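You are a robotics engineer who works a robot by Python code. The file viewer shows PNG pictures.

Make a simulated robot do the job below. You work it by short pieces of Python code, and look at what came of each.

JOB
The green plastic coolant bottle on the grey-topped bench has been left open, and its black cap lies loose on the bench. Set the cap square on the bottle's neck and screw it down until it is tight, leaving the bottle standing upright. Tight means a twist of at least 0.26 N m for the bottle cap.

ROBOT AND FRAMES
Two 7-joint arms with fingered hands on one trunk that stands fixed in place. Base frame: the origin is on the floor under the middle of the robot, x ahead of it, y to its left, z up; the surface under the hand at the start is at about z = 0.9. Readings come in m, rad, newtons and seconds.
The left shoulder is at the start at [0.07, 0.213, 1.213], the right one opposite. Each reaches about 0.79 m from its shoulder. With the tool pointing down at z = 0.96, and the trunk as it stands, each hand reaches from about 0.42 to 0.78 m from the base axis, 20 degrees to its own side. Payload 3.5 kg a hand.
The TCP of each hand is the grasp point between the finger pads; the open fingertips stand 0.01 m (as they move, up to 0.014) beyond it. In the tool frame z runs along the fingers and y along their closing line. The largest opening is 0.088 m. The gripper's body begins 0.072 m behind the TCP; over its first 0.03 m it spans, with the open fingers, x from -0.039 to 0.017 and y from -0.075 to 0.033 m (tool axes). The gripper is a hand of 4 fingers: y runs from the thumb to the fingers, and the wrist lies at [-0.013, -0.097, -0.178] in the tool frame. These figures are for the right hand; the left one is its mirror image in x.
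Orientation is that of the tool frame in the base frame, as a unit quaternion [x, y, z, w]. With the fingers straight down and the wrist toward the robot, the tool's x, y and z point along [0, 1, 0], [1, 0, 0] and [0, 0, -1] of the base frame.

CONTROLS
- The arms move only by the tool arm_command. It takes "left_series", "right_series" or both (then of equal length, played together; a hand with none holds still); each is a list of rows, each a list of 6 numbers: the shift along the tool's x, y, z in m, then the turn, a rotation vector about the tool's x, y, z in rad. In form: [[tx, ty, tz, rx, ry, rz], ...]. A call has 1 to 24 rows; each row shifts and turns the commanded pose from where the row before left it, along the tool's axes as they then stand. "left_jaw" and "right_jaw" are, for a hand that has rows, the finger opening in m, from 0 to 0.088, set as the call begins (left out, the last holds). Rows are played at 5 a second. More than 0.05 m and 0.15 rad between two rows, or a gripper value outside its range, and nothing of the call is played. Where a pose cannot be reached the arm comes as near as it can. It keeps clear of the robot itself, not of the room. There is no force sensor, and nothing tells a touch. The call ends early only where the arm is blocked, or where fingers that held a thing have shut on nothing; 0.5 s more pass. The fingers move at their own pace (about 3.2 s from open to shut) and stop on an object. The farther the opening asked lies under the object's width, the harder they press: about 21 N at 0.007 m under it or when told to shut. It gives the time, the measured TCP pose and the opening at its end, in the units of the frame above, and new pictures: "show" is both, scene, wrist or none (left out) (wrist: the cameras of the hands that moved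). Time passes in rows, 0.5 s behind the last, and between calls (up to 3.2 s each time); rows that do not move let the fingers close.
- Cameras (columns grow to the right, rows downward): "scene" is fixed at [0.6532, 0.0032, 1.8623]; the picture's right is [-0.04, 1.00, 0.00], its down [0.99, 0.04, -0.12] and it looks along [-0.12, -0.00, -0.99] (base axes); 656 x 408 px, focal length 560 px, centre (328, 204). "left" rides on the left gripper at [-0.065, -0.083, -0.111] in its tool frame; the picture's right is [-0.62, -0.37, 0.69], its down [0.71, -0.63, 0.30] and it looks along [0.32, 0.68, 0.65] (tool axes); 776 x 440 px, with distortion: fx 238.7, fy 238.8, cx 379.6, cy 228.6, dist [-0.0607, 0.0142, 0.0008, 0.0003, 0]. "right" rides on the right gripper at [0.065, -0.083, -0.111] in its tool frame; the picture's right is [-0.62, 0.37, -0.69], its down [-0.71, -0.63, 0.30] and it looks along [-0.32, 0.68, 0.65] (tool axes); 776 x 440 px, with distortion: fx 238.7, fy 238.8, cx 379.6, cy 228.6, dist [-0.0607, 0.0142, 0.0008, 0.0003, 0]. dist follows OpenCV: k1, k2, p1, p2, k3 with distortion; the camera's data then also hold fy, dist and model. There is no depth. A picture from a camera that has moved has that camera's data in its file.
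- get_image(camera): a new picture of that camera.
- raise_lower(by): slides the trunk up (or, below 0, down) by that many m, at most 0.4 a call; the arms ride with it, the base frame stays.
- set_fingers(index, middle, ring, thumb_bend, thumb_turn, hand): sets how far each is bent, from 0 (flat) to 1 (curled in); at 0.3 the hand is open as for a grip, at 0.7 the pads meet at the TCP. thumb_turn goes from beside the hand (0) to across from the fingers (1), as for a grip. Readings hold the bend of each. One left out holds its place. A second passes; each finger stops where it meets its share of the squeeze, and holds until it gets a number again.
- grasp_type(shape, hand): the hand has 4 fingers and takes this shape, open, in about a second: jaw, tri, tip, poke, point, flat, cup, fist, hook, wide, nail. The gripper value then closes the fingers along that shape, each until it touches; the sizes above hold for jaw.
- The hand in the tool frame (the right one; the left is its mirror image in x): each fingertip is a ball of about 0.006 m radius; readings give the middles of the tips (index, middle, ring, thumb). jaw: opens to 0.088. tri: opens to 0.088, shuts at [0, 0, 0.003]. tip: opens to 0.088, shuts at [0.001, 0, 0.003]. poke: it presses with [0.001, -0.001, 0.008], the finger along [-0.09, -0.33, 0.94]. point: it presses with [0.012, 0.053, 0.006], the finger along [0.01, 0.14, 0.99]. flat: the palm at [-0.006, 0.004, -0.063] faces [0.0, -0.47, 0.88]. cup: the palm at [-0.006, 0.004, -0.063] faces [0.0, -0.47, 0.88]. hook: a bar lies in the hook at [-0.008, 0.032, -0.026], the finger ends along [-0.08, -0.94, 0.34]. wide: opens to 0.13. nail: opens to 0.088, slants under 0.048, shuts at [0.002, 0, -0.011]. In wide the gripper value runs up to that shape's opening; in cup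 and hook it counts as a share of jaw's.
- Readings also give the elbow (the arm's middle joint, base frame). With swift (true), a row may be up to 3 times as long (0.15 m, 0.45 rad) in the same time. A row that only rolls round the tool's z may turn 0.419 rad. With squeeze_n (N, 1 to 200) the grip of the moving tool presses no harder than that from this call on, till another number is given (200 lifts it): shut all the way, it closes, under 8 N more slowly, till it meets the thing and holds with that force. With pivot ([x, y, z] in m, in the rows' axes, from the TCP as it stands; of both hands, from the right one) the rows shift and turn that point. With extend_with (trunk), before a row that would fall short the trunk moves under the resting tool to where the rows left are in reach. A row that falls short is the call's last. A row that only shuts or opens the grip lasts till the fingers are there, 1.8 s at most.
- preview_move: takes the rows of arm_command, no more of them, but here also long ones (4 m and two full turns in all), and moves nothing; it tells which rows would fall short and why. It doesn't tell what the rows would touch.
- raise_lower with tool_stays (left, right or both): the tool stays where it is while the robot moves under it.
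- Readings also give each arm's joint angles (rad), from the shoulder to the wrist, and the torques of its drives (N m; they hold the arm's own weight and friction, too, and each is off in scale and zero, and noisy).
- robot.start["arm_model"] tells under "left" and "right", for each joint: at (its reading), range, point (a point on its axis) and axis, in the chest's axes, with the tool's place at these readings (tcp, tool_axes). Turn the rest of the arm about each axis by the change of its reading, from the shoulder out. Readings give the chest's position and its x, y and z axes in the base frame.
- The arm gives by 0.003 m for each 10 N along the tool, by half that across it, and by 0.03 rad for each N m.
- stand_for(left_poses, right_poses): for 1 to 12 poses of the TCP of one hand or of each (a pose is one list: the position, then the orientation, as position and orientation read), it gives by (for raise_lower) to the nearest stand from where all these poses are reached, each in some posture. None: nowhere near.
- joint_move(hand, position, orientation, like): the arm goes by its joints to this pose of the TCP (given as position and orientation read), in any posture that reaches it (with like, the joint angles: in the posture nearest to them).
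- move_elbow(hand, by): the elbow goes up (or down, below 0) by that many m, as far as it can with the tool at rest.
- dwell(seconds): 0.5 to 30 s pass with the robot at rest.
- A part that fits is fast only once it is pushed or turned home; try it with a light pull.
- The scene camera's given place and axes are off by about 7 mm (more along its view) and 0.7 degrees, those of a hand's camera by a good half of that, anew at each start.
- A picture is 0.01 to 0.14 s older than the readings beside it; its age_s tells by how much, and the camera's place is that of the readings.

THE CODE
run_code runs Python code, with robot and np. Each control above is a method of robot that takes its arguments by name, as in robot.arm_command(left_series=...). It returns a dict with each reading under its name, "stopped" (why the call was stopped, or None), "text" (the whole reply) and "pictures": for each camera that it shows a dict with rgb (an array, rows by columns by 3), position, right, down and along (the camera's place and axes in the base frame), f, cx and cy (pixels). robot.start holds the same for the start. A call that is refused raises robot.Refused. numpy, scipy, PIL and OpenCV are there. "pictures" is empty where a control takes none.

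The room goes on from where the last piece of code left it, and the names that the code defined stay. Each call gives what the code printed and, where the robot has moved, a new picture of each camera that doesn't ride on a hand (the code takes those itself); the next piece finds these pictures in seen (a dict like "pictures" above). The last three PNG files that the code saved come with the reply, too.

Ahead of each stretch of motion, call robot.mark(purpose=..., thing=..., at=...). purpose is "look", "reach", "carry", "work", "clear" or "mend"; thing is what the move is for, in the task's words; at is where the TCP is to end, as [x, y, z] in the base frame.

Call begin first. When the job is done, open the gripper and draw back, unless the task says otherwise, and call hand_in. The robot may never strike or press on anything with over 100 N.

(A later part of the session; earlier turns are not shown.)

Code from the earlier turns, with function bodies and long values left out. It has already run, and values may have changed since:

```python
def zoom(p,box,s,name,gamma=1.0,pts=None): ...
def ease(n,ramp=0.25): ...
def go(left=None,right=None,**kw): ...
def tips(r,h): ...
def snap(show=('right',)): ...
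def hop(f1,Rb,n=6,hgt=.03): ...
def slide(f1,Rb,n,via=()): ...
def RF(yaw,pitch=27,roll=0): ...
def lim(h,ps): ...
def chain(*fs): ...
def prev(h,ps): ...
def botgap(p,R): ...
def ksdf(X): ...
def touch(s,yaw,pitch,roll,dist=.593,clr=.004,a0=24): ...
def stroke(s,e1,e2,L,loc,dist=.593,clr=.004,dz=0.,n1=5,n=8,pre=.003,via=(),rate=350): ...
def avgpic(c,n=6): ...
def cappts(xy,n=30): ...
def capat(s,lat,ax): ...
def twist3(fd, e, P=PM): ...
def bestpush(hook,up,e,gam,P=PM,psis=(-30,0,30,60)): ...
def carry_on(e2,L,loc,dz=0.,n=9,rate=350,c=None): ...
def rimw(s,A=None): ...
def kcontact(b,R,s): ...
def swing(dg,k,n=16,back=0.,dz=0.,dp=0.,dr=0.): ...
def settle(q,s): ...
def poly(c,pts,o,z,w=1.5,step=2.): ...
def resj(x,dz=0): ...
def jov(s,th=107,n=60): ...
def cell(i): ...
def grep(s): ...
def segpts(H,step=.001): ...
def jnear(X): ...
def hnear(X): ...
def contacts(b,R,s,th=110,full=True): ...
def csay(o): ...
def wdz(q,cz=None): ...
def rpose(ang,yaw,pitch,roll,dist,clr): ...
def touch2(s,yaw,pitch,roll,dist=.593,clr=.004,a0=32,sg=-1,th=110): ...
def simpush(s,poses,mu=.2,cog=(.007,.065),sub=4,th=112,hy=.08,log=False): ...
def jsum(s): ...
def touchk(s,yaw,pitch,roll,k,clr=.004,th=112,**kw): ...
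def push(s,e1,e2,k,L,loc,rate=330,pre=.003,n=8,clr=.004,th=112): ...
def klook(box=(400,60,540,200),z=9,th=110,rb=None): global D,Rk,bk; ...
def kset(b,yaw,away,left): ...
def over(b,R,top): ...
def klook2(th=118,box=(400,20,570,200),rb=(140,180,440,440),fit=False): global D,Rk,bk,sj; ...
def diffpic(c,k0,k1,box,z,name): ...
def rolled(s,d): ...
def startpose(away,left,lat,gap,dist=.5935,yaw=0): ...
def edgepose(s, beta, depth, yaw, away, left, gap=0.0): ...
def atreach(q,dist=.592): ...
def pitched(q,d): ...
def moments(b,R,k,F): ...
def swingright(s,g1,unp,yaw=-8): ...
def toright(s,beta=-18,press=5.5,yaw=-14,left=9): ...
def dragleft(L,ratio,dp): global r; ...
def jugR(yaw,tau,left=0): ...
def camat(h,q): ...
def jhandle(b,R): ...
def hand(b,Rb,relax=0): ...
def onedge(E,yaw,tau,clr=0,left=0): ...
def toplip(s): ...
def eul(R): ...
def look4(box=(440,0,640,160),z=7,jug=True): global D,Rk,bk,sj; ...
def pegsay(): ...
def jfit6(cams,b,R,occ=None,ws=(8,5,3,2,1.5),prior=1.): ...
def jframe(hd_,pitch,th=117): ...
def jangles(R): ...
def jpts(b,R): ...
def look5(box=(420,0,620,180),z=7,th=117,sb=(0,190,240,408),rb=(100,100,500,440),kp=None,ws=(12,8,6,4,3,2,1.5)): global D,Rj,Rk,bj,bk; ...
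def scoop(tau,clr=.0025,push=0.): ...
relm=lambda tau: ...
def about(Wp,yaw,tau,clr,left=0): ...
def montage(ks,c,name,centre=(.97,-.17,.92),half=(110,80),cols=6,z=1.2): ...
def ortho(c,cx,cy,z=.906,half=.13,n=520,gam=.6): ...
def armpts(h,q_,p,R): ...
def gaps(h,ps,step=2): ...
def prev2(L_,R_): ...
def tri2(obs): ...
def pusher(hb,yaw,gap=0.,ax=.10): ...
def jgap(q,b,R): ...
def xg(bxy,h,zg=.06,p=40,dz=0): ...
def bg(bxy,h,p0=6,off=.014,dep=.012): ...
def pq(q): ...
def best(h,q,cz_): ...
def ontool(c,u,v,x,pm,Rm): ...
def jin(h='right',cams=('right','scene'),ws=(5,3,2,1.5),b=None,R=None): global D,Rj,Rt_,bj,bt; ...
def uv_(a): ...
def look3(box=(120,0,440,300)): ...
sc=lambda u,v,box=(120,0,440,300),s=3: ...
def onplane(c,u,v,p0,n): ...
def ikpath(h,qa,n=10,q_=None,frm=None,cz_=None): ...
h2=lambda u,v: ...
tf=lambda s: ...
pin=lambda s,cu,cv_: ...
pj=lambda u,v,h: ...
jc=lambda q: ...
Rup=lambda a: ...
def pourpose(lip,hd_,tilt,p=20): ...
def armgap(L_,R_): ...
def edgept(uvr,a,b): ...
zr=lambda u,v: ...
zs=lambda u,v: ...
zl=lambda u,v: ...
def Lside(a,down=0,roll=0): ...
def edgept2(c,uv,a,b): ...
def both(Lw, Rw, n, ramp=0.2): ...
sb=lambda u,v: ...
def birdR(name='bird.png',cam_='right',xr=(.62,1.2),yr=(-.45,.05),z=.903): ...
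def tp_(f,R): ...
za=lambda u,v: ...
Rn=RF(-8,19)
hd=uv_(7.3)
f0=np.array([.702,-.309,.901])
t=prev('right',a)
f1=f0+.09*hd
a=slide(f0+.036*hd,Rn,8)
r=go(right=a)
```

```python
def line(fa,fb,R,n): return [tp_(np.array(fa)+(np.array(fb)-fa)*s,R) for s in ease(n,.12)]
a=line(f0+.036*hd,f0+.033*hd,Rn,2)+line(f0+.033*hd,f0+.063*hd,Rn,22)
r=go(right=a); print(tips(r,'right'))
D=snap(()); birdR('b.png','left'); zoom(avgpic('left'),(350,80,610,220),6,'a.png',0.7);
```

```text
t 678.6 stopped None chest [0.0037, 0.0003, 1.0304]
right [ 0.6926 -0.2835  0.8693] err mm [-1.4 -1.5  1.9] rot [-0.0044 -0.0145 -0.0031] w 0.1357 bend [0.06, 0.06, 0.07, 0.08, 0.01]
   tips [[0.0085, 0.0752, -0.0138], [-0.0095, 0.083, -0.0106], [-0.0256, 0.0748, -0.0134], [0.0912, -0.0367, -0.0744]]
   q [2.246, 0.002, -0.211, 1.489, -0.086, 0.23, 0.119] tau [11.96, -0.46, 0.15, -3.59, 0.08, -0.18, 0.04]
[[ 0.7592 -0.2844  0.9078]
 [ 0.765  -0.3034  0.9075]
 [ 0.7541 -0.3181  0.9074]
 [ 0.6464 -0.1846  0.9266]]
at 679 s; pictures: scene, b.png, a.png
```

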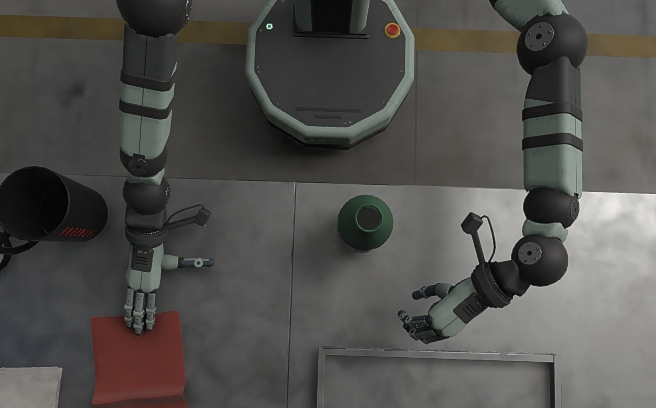

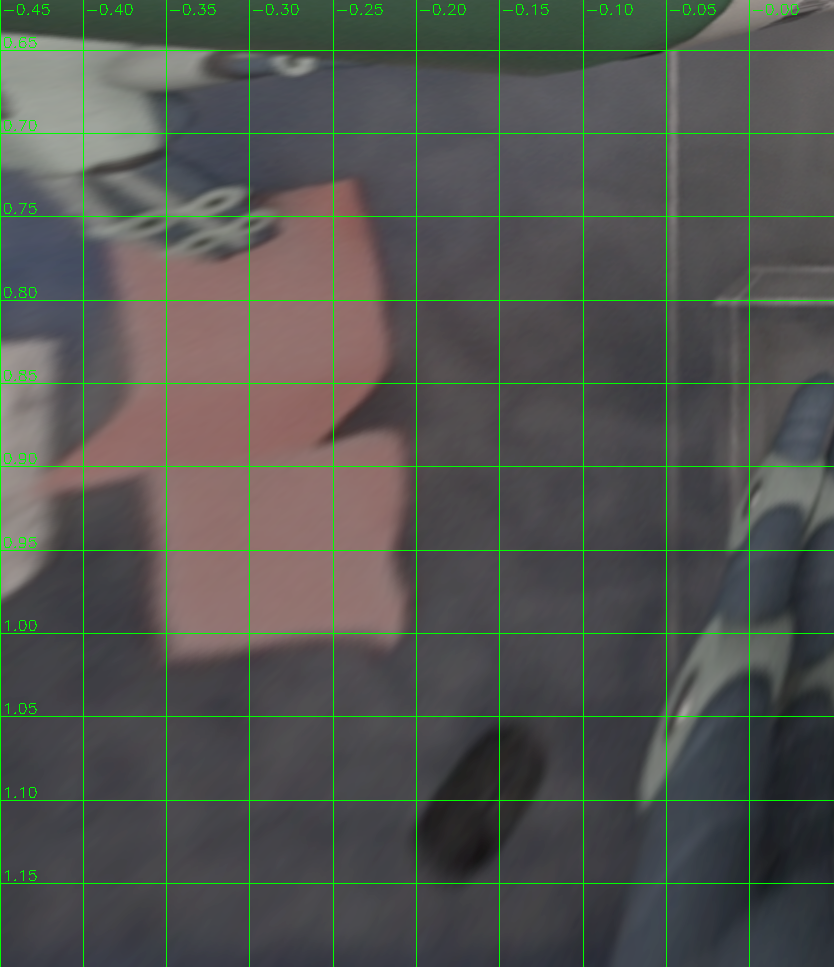

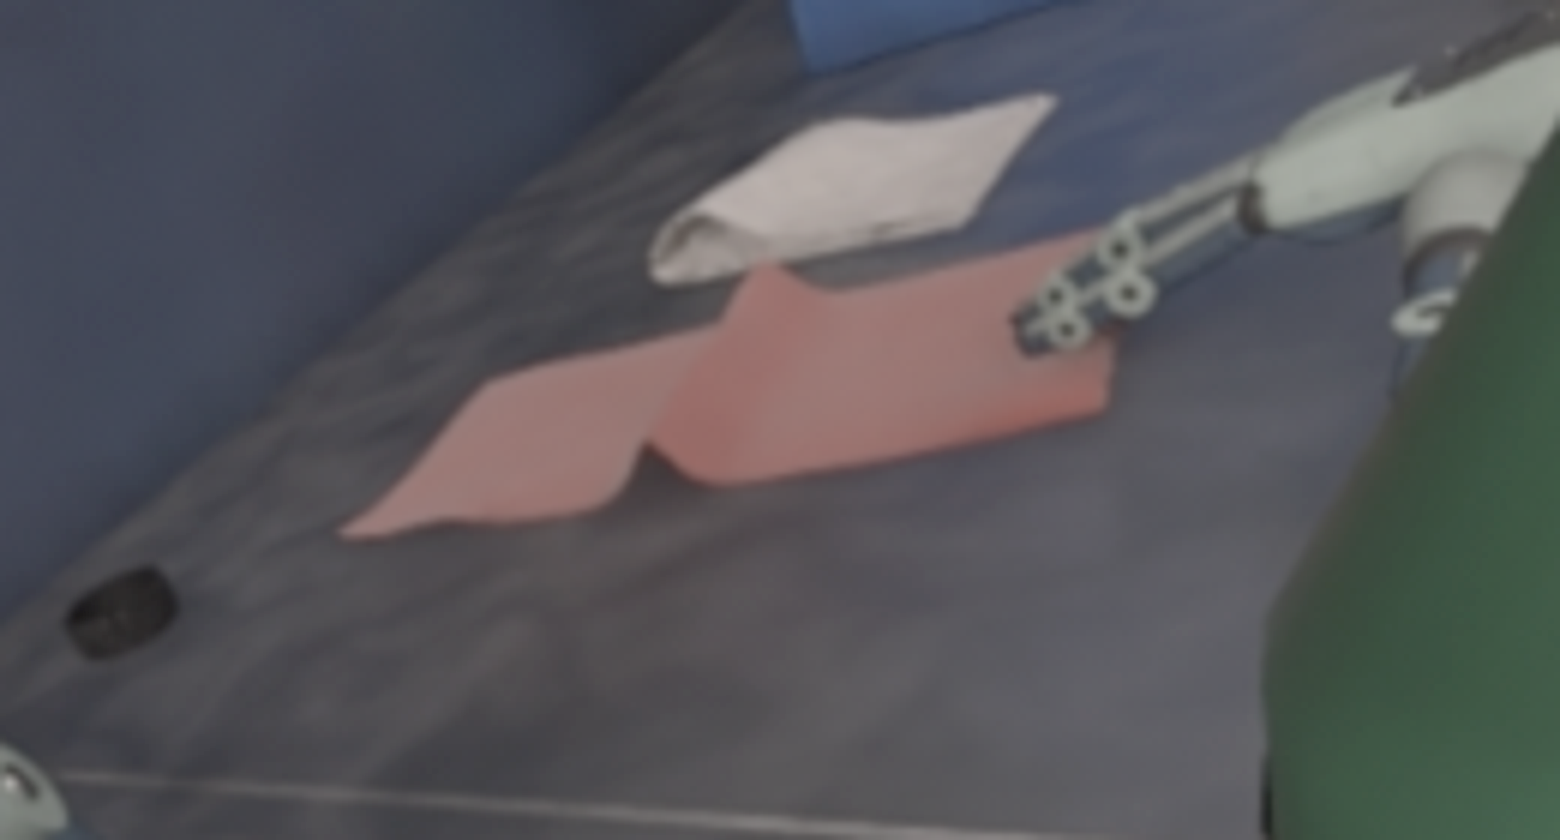

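```python
a=line(f0+.063*hd,f0+.135*hd,Rn,20)
r=go(right=a); print(tips(r,'right'))
D=snap(()); birdR('b.png','left'); zoom(avgpic('left'),(350,80,610,220),6,'a.png',0.7); zoom(avgpic('right'),(300,20,460,180),7,'c.png',0.7);
```

```text
t 682.9 stopped None chest [0.0039, 0.0004, 1.0304]
right [ 0.7663 -0.2728  0.8687] err mm [0.8 0.1 1.3] rot [-0.0064 -0.0157 -0.0005] w 0.1357 bend [0.06, 0.06, 0.07, 0.07, 0.01]
   tips [[0.0085, 0.0752, -0.0138], [-0.0095, 0.083, -0.0106], [-0.0256, 0.0748, -0.0134], [0.0912, -0.0367, -0.0744]]
   q [2.019, 0.016, -0.182, 1.011, -0.045, -0.017, 0.155] tau [13.71, 0.6, -0.03, -3.57, 0.05, -0.19, 0.02]
[[ 0.8328 -0.2734  0.9073]
 [ 0.8387 -0.2924  0.907 ]
 [ 0.8278 -0.3072  0.9069]
 [ 0.7198 -0.1739  0.9257]]
at 683 s; pictures: scene, b.png, a.png, c.png
```

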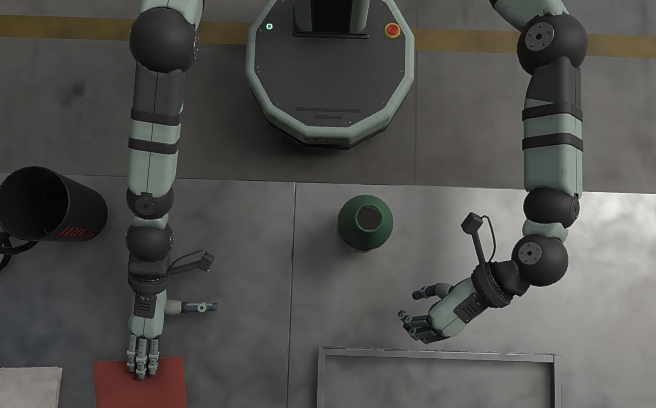

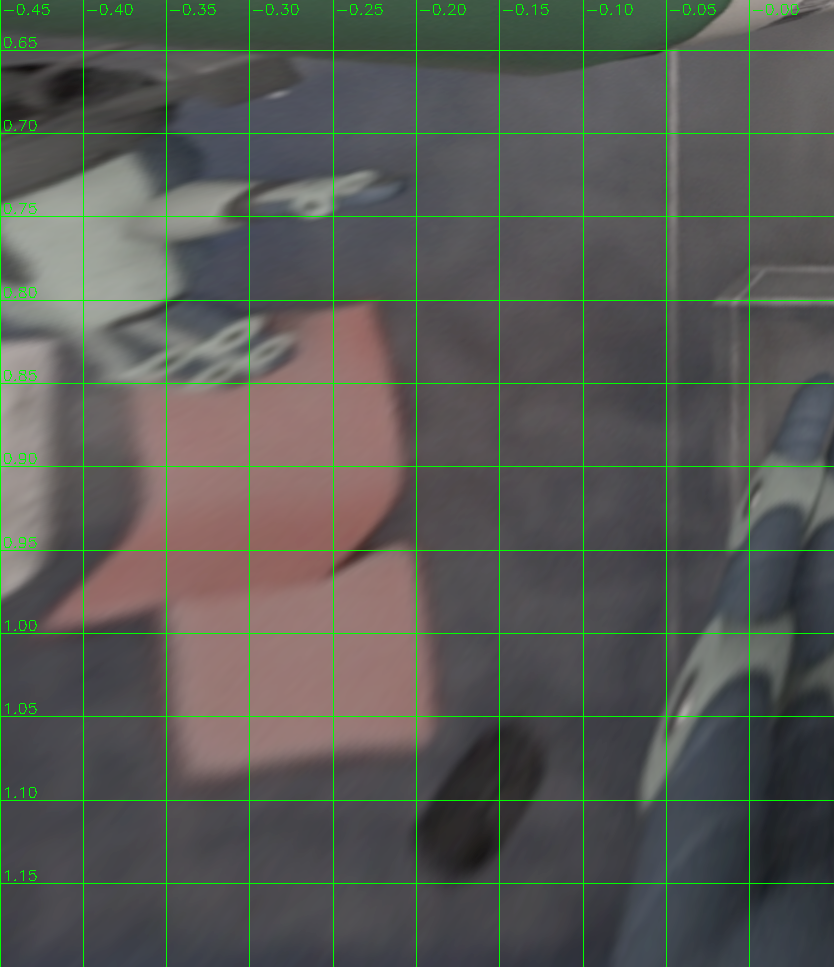

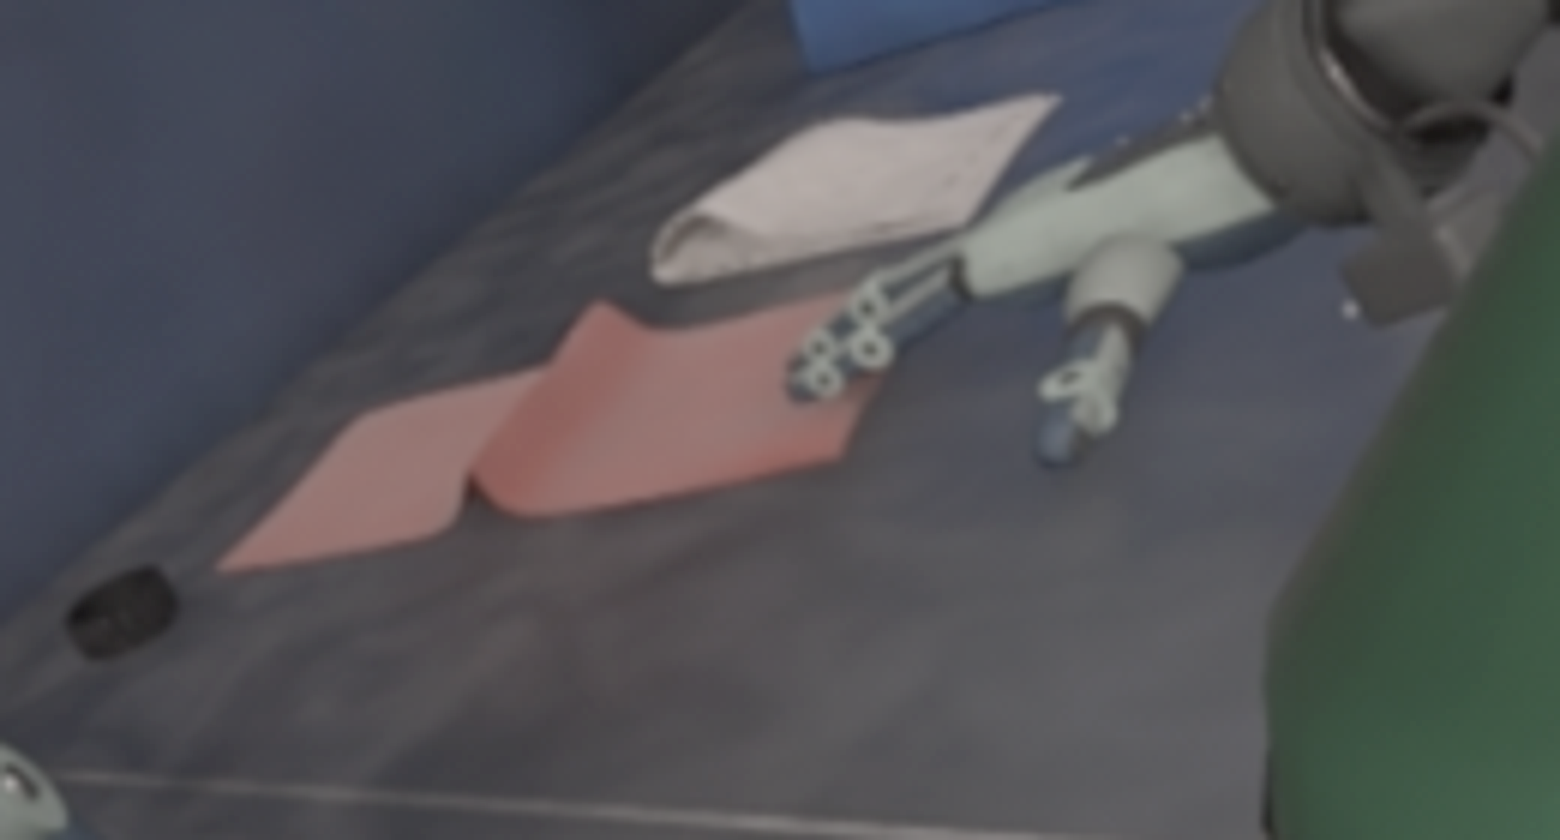

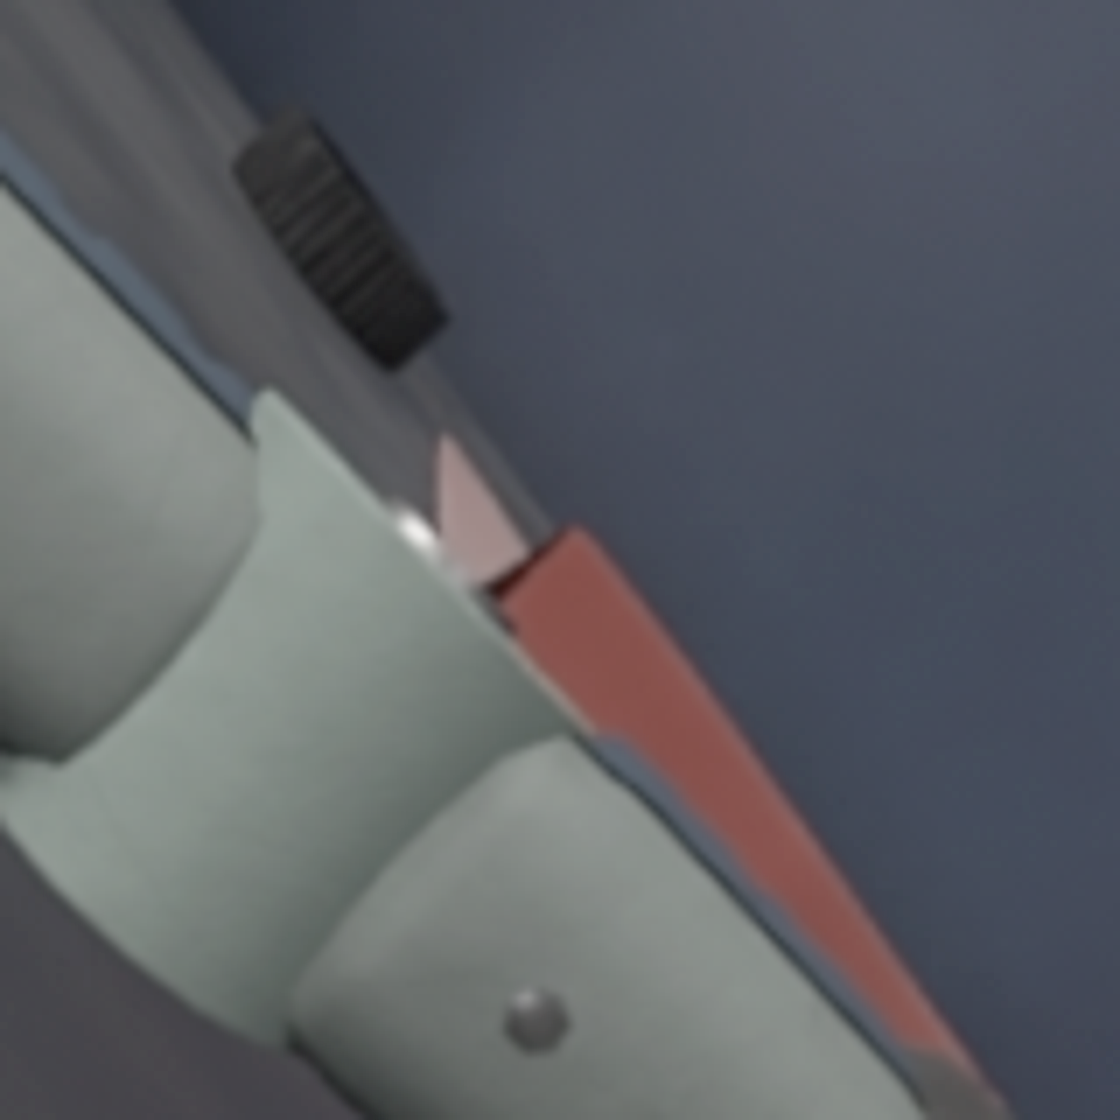

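```python
Rn2=RF(-7,22)
for s in (.188,.186,.184,.182):
    a=slide(f0+s*hd,Rn2,14); t=prev('right',a); print(s,t[:150])
    if t.startswith('every'): break
if t.startswith('every'):
    r=go(right=a); print(tips(r,'right'))
    D=snap(()); birdR('b.png','left'); zoom(avgpic('left'),(340,100,560,230),7,'a.png',0.7); zoom(avgpic('right'),(300,20,460,180),7,'c.png',0.7);
```

```text
0.188 every row is in reach

t 686.0 stopped None chest [0.0041, 0.0004, 1.0303]
right [ 0.8195 -0.2682  0.8673] err mm [-0.1 -0.6  3.6] rot [-0.0088 -0.0106 -0.0063] w 0.1357 bend [0.06, 0.06, 0.07, 0.07, 0.01]
   tips [[0.0085, 0.0752, -0.0138], [-0.0083, 0.0825, -0.0105], [-0.0256, 0.0748, -0.0134], [0.0912, -0.0367, -0.0744]]
   q [1.625, 0.065, -0.155, 0.236, -0.026, -0.349, 0.162] tau [15.02, 1.23, 0.67, -4.34, 0.11, -0.15, -0.01]
[[ 0.8842 -0.2677  0.9089]
 [ 0.89   -0.2854  0.9088]
 [ 0.8796 -0.3015  0.9087]
 [ 0.7692 -0.1693  0.9211]]
at 686 s; pictures: scene, b.png, a.png, c.png
```

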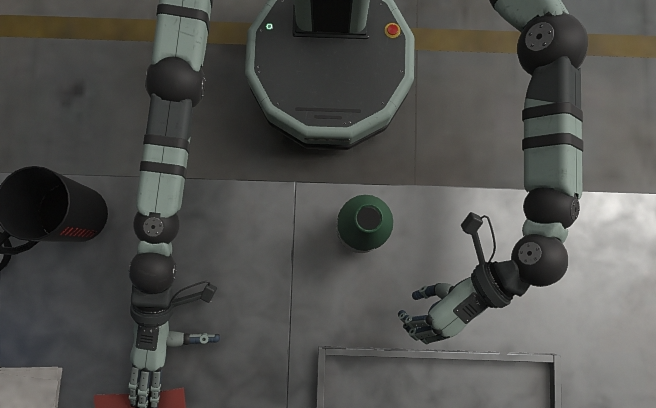

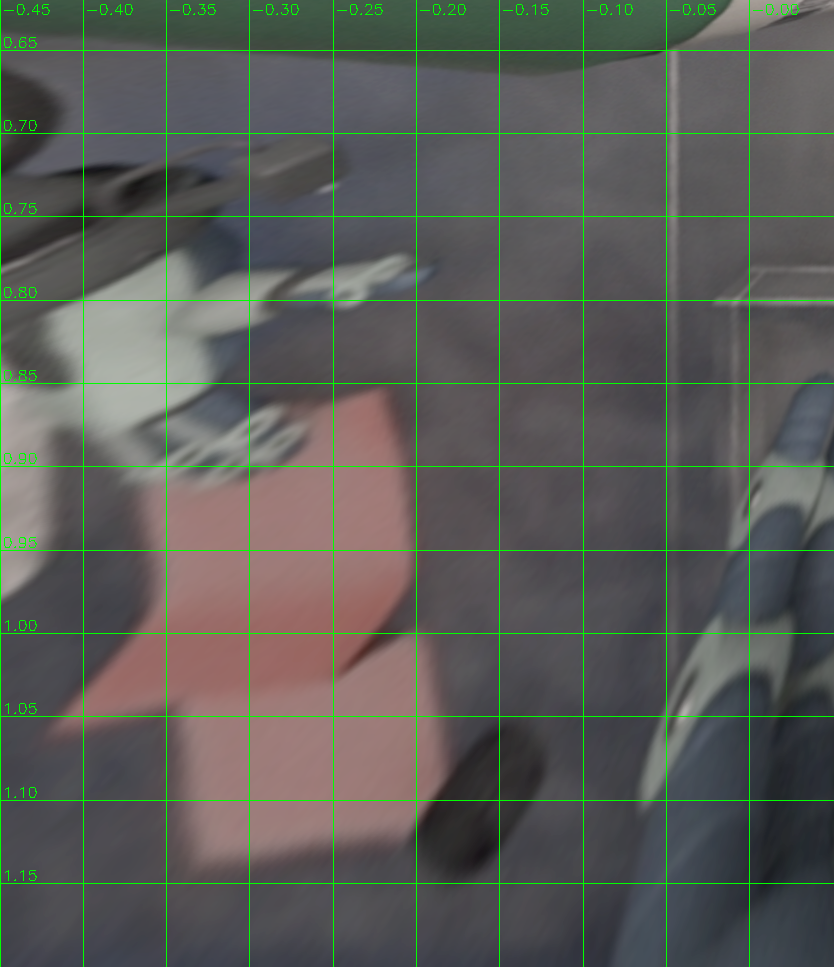

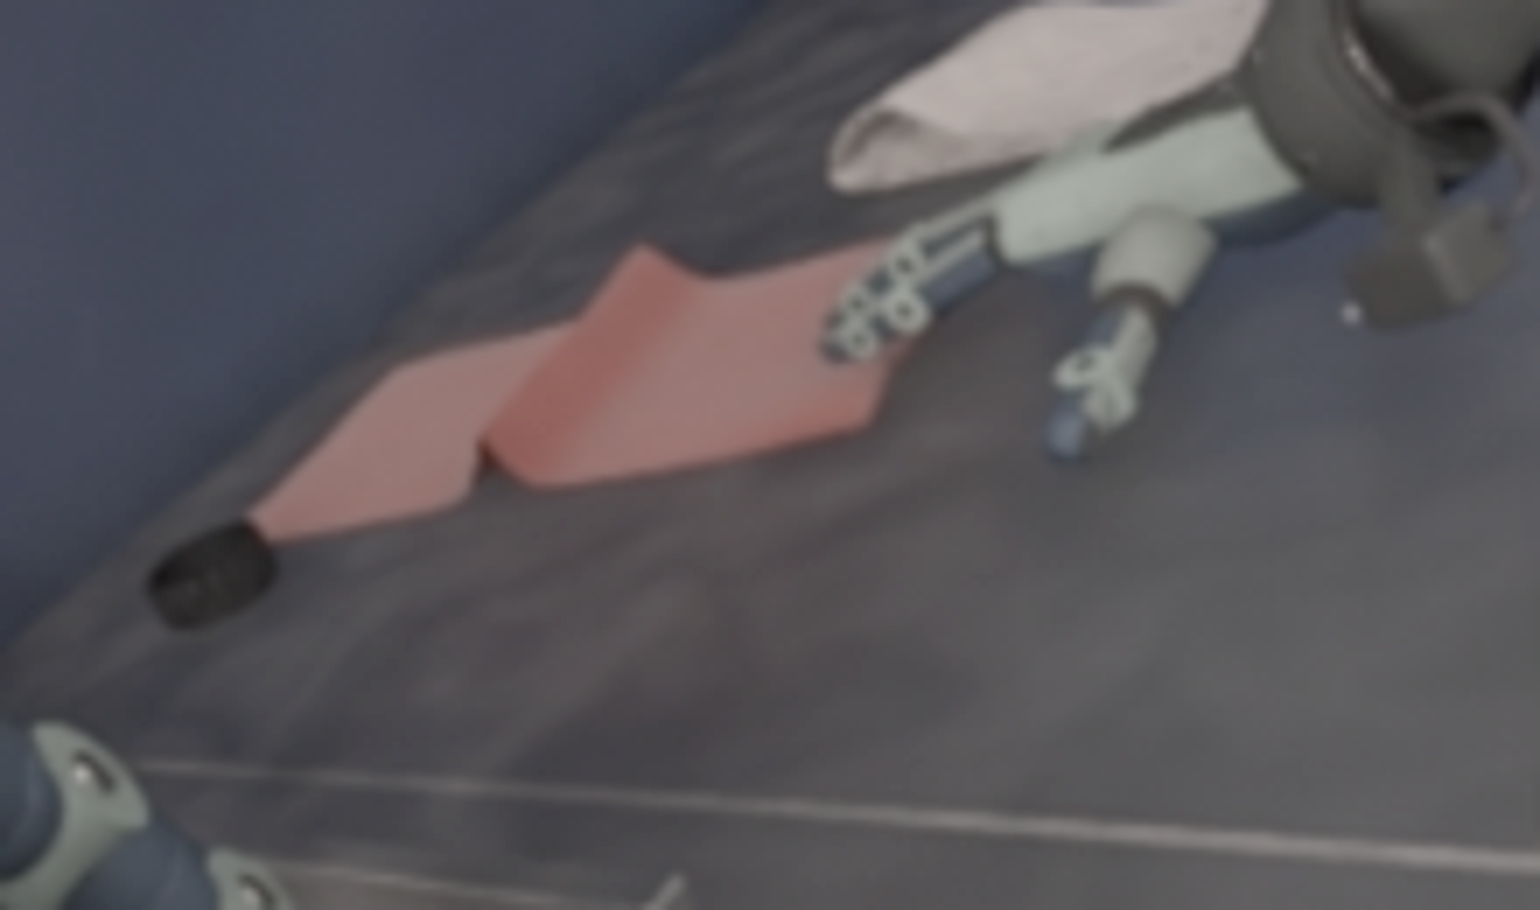

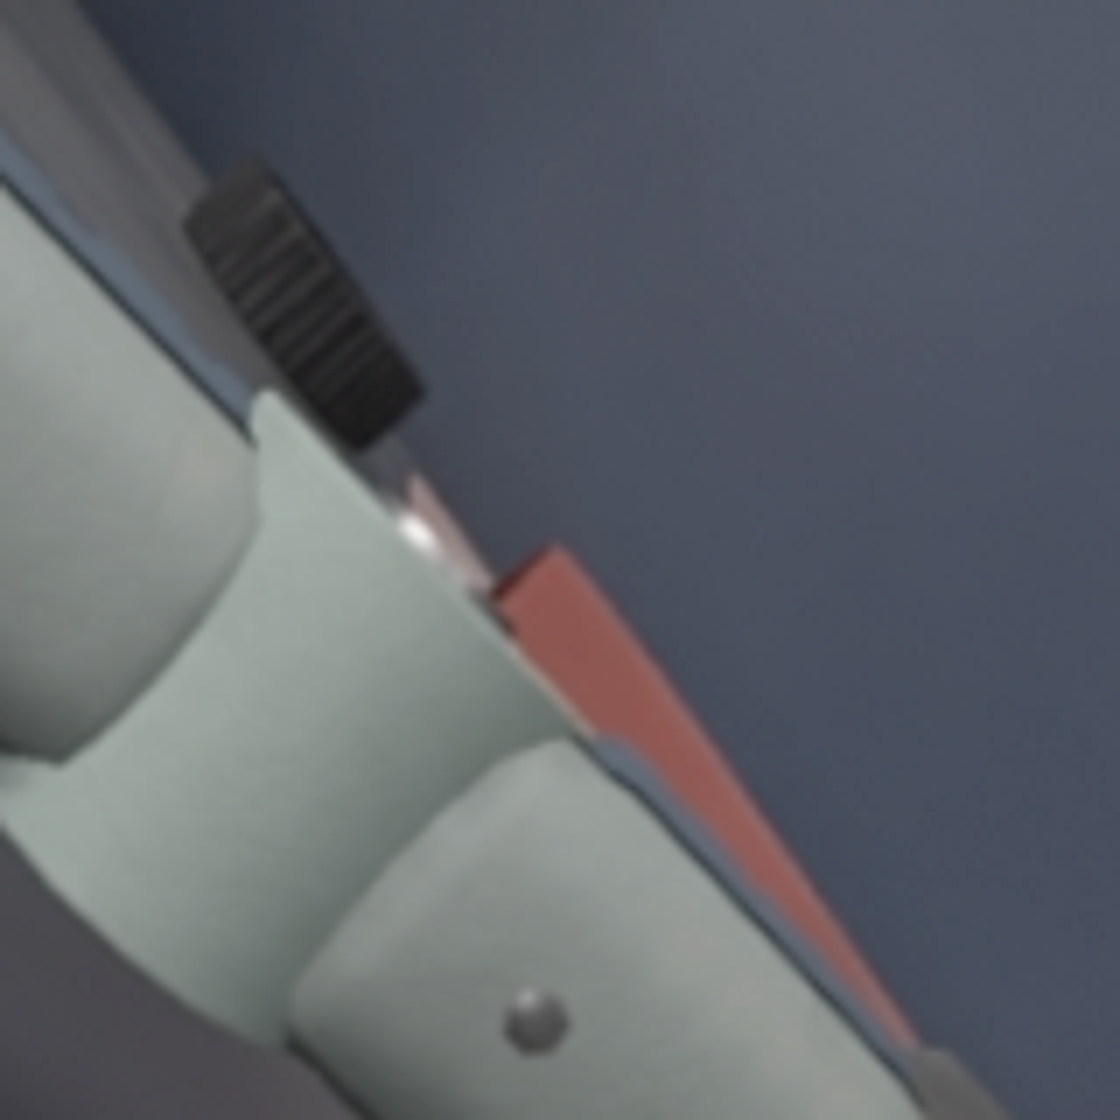

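```python
fa=f0+.188*hd; Rn3=RF(-4,23)
fb=fa-.0135*hd
for s in (.019,.017,.015,.013):
    a=chain(lambda:hop(fb,Rn3,5,.014),lambda:slide(fb+s*hd,Rn3,6)); t=prev('right',a); print(s,t[:150])
    if t.startswith('every'): break
if t.startswith('every'):
    r=go(right=a); print(tips(r,'right'))
    D=snap(()); birdR('b.png','left'); zoom(avgpic('left'),(340,100,560,230),7,'a.png',0.7); zoom(avgpic('right'),(300,20,460,180),7,'c.png',0.7);
```

```text
0.019 right hand would fall short: row 10 (row 10: the arm is stretched; short by 0.005 m and 0.0 rad; no clear posture reaches the last pose from here; wit
0.017 right hand would fall short: row 10 (row 10: the arm is stretched; short by 0.003 m and 0.0 rad; no clear posture reaches the last pose from here; wit
0.015 every row is in reach

t 688.4 stopped None chest [0.0041, 0.0012, 1.0312]
right [ 0.8213 -0.2708  0.8659] err mm [0.4 0.3 3.5] rot [-0.0079 -0.0103  0.0004] w 0.1354 bend [0.05, 0.06, 0.07, 0.07, 0.01]
   tips [[0.0092, 0.0748, -0.0132], [-0.0088, 0.0825, -0.01], [-0.0256, 0.0748, -0.0134], [0.0897, -0.0362, -0.0737]]
   q [1.616, 0.099, -0.094, 0.227, -0.073, -0.323, 0.079] tau [15.3, 1.43, 0.46, -4.5, 0.14, -0.12, -0.02]
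[[ 0.8851 -0.2657  0.9079]
 [ 0.8921 -0.2842  0.9082]
 [ 0.8826 -0.3004  0.9083]
 [ 0.765  -0.1766  0.9183]]
at 688 s; pictures: scene, b.png, a.png, c.png
```

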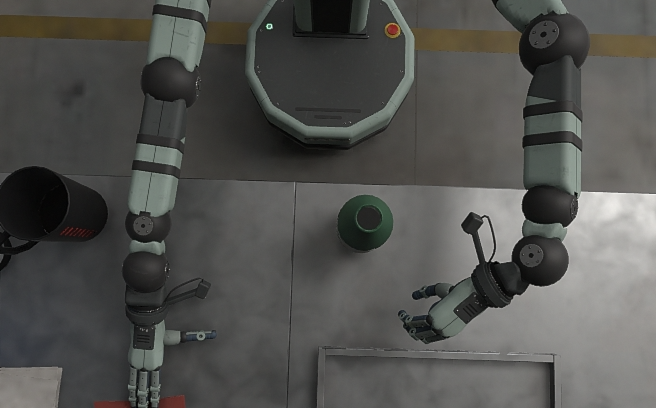

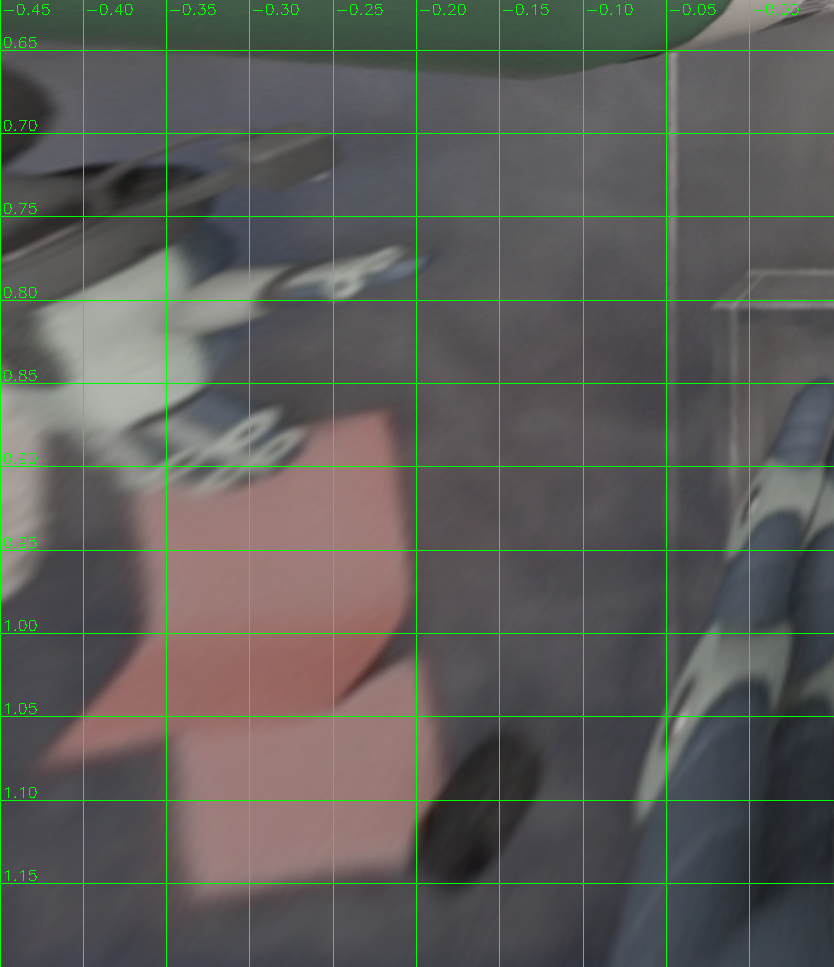

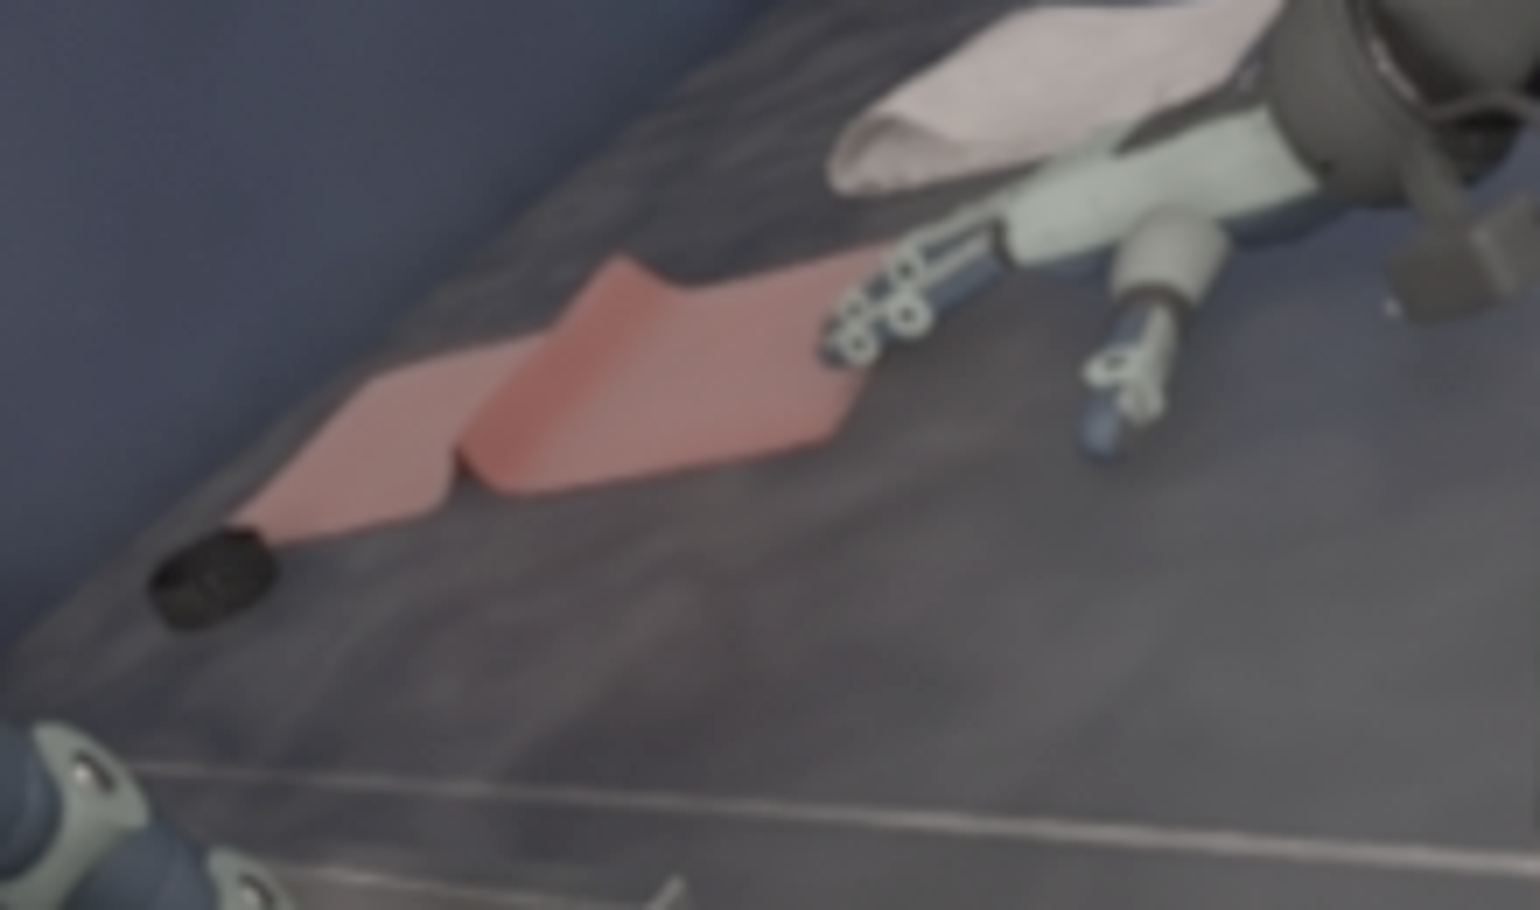

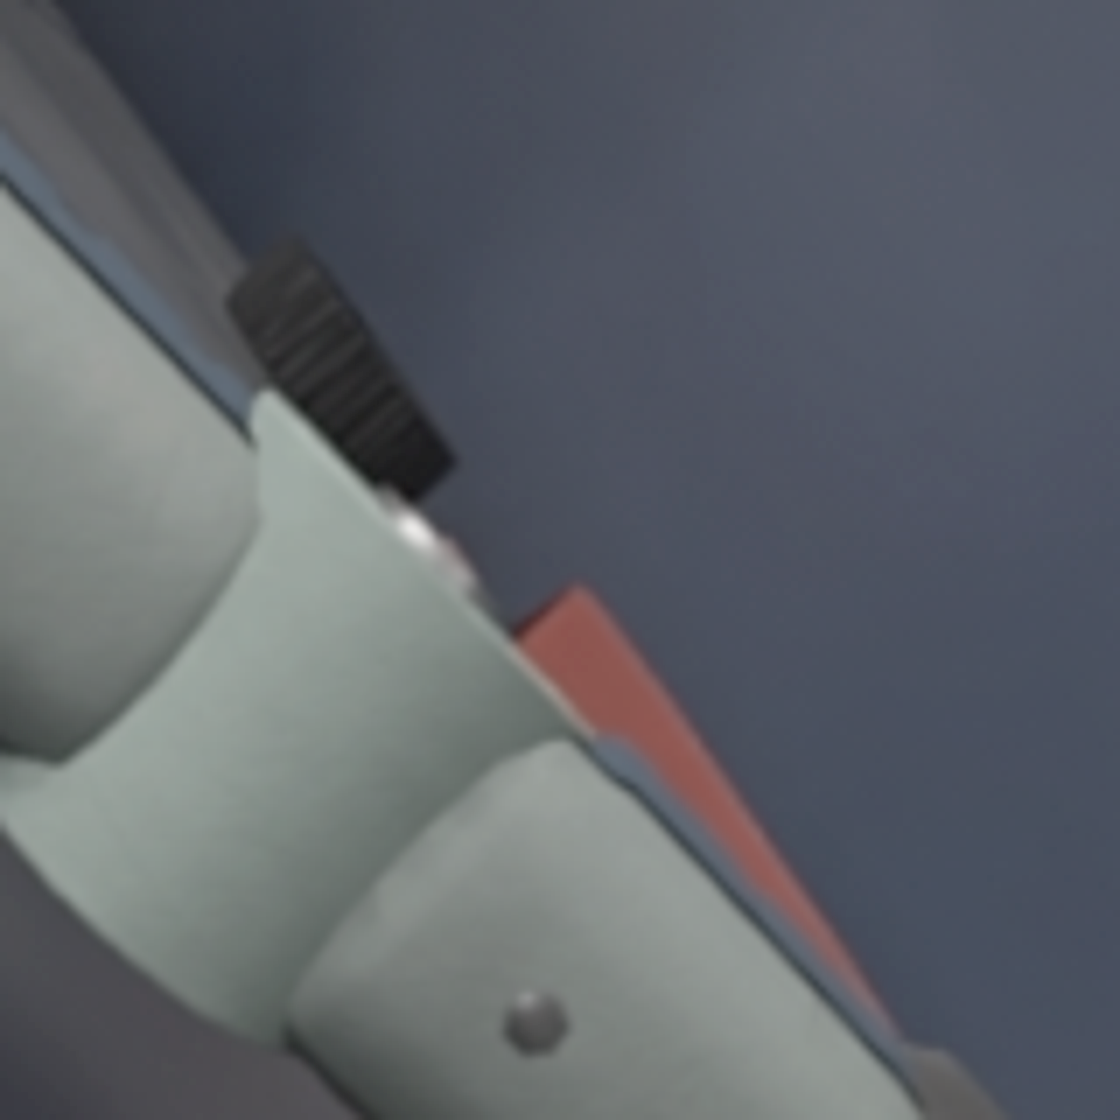

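```python
fc=fb+.015*hd
def lookL():
    global D
    D=snap(()); p=avgpic('left'); D['left']=dict(D['left'],rgb=p['rgb']); birdR('b.png','left',xr=(.72,1.2),yr=(-.42,.06)); zoom(p,(340,110,540,230),7,'a.png',0.7)
a=slide(fc-[.001,0,0],RF(1,23),8); t=prev('right',a); print(t[:150],gaps('right',a))
if t.startswith('every'):
    r=go(right=a); print(tips(r,'right')); lookL(); zoom(avgpic('right'),(300,20,460,180),7,'c.png',0.7);
```

```text
every row is in reach
 ('bottle 0.230 black 0.044 table -0.012 ikerr -0.010', array([ 1.59,  0.16,  0.29,  0.2 ,  0.  , -0.37, -0.34]))
t 690.6 stopped None chest [0.0041, 0.0012, 1.031]
right [ 0.8196 -0.2768  0.866 ] err mm [0.7 0.3 3.6] rot [-0.0082 -0.0173 -0.0047] w 0.1355 bend [0.05, 0.06, 0.07, 0.07, 0.01]
   tips [[0.0092, 0.0748, -0.0132], [-0.0098, 0.0834, -0.01], [-0.0262, 0.076, -0.0136], [0.0897, -0.0362, -0.0737]]
   q [1.644, 0.161, 0.099, 0.29, -0.093, -0.302, -0.157] tau [15.8, 0.12, 0.88, -4.1, 0.06, -0.08, 0.0]
[[ 0.8825 -0.2664  0.9084]
 [ 0.8918 -0.2853  0.9091]
 [ 0.8838 -0.3018  0.9095]
 [ 0.7554 -0.1875  0.9179]]
at 691 s; pictures: scene, b.png, a.png, c.png
```

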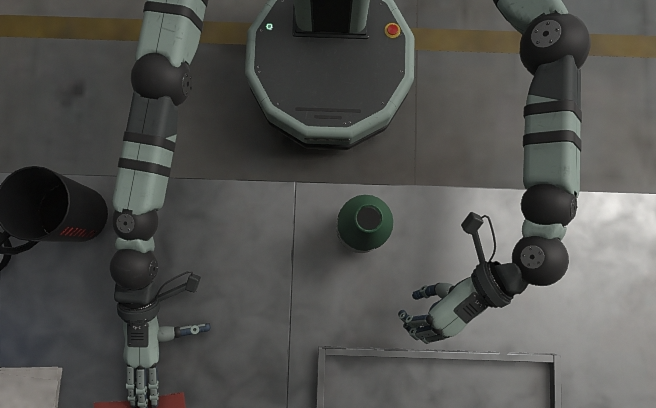

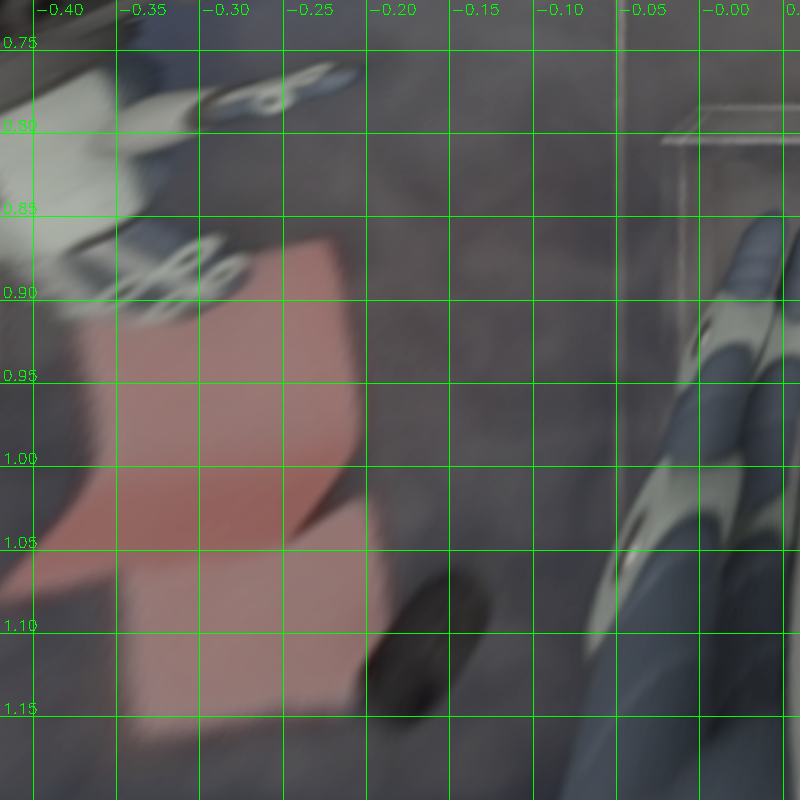

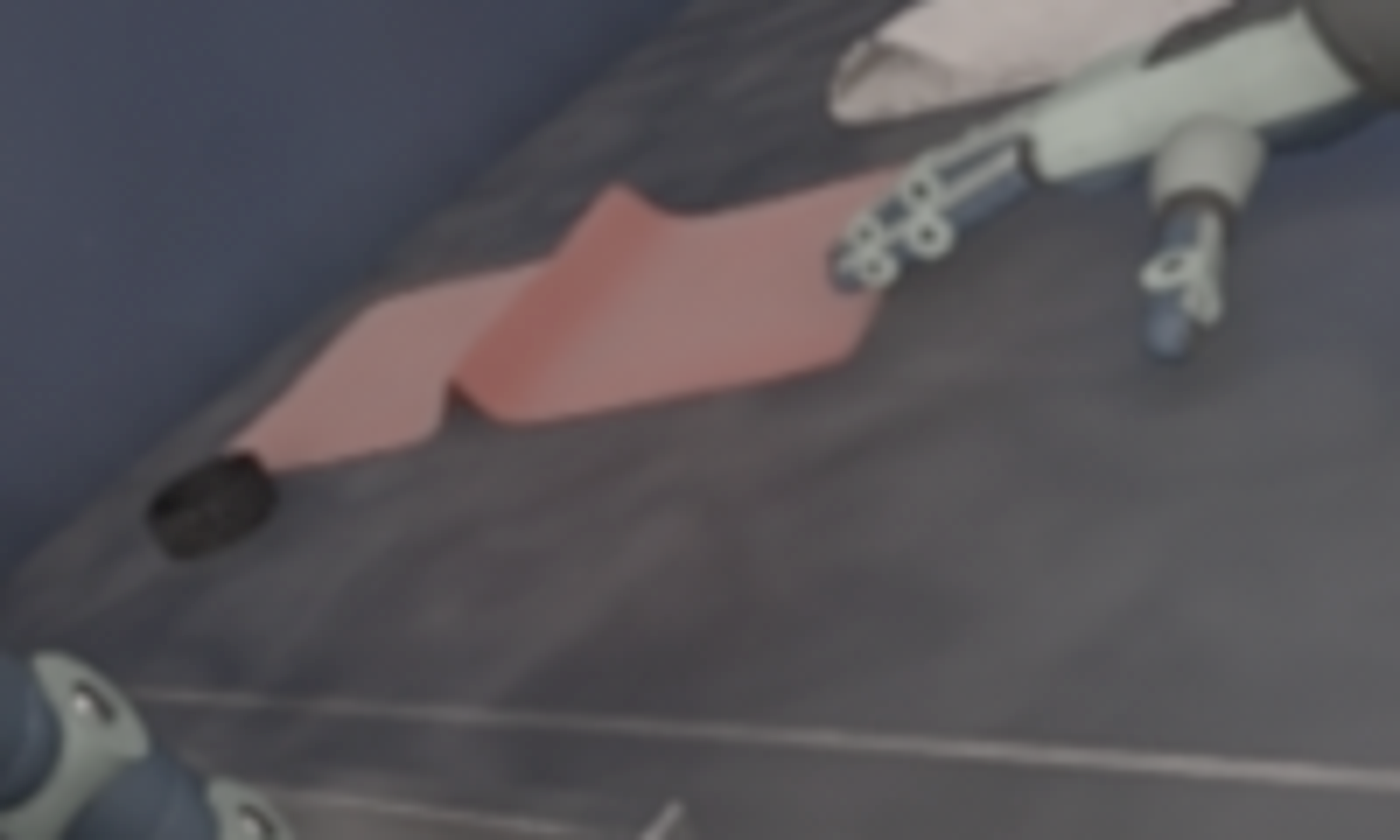

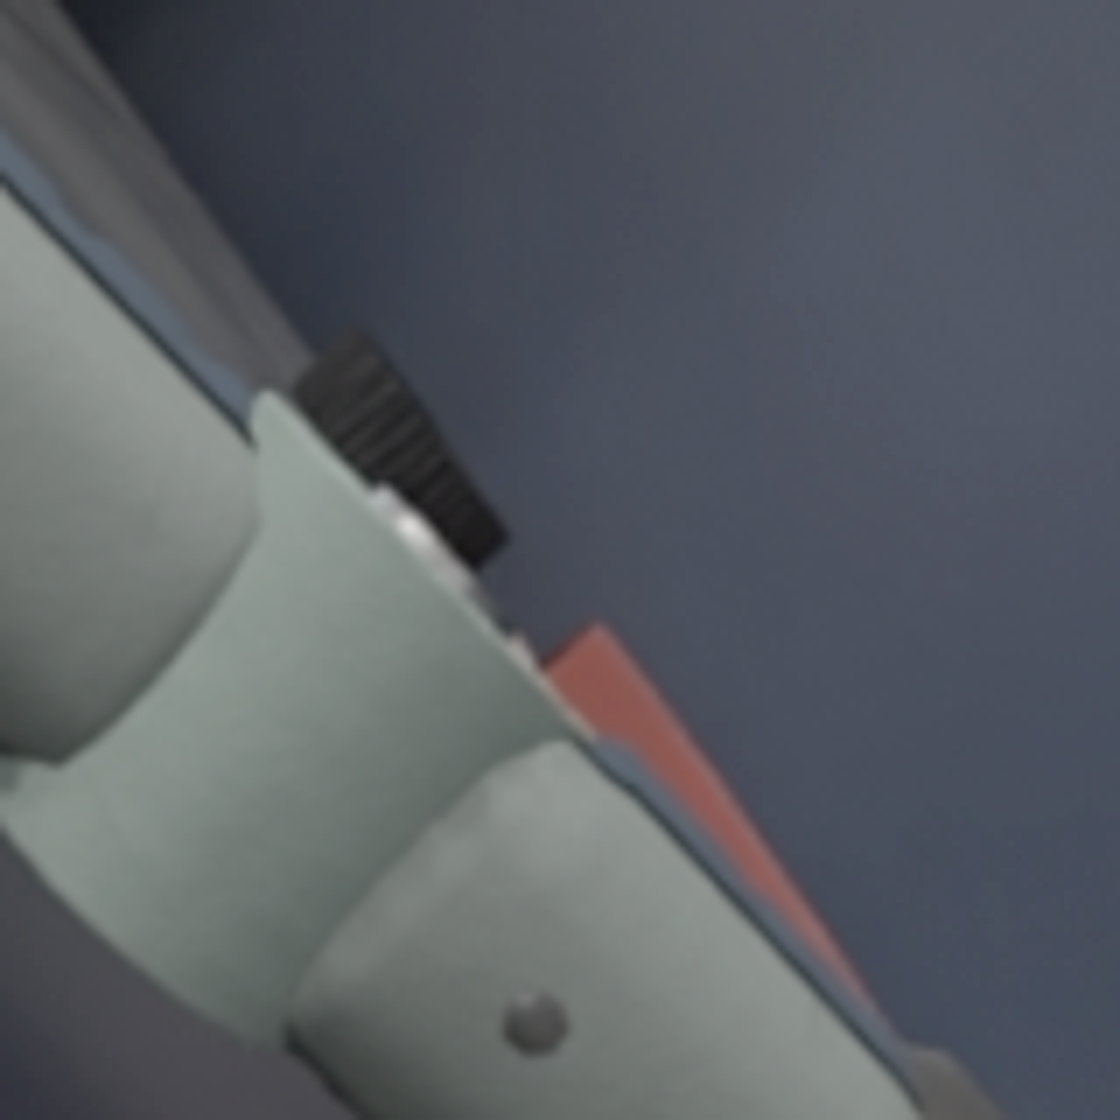

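```python
Rn4=RF(0,20)
g0=np.array([.852,-.243,.901])
a=chain(lambda:slide(fc-.033*hd,RF(0,22),6),lambda:hop(g0,Rn4,6,.014)); t=prev('right',a); print(t[:150],gaps('right',a))
if t.startswith('every'):
    r=go(right=a); print(tips(r,'right')); lookL(); zoom(avgpic('right'),(300,20,460,180),7,'c.png',0.7);
```

```text
every row is in reach
 ('bottle 0.187 black 0.034 table -0.012 ikerr -0.000', array([ 1.96,  0.11,  0.08,  0.89,  0.01, -0.08, -0.14]))
t 693.3 stopped None chest [0.0038, 0.0011, 1.0315]
right [ 0.7785 -0.2326  0.8696] err mm [-1.7  1.4  3.5] rot [-0.0079 -0.0091 -0.0043] w 0.1352 bend [0.06, 0.06, 0.07, 0.07, 0.01]
   tips [[0.0095, 0.0747, -0.013], [-0.0098, 0.0834, -0.01], [-0.0267, 0.0751, -0.0134], [0.0897, -0.0362, -0.0737]]
   q [1.977, 0.094, 0.063, 0.922, 0.005, -0.049, -0.117] tau [13.96, -0.2, 0.9, -3.91, 0.02, -0.02, 0.05]
[[ 0.8439 -0.2231  0.9079]
 [ 0.8531 -0.2424  0.9083]
 [ 0.844  -0.2593  0.9087]
 [ 0.7191 -0.1422  0.9252]]
at 693 s; pictures: scene, b.png, a.png, c.png
```

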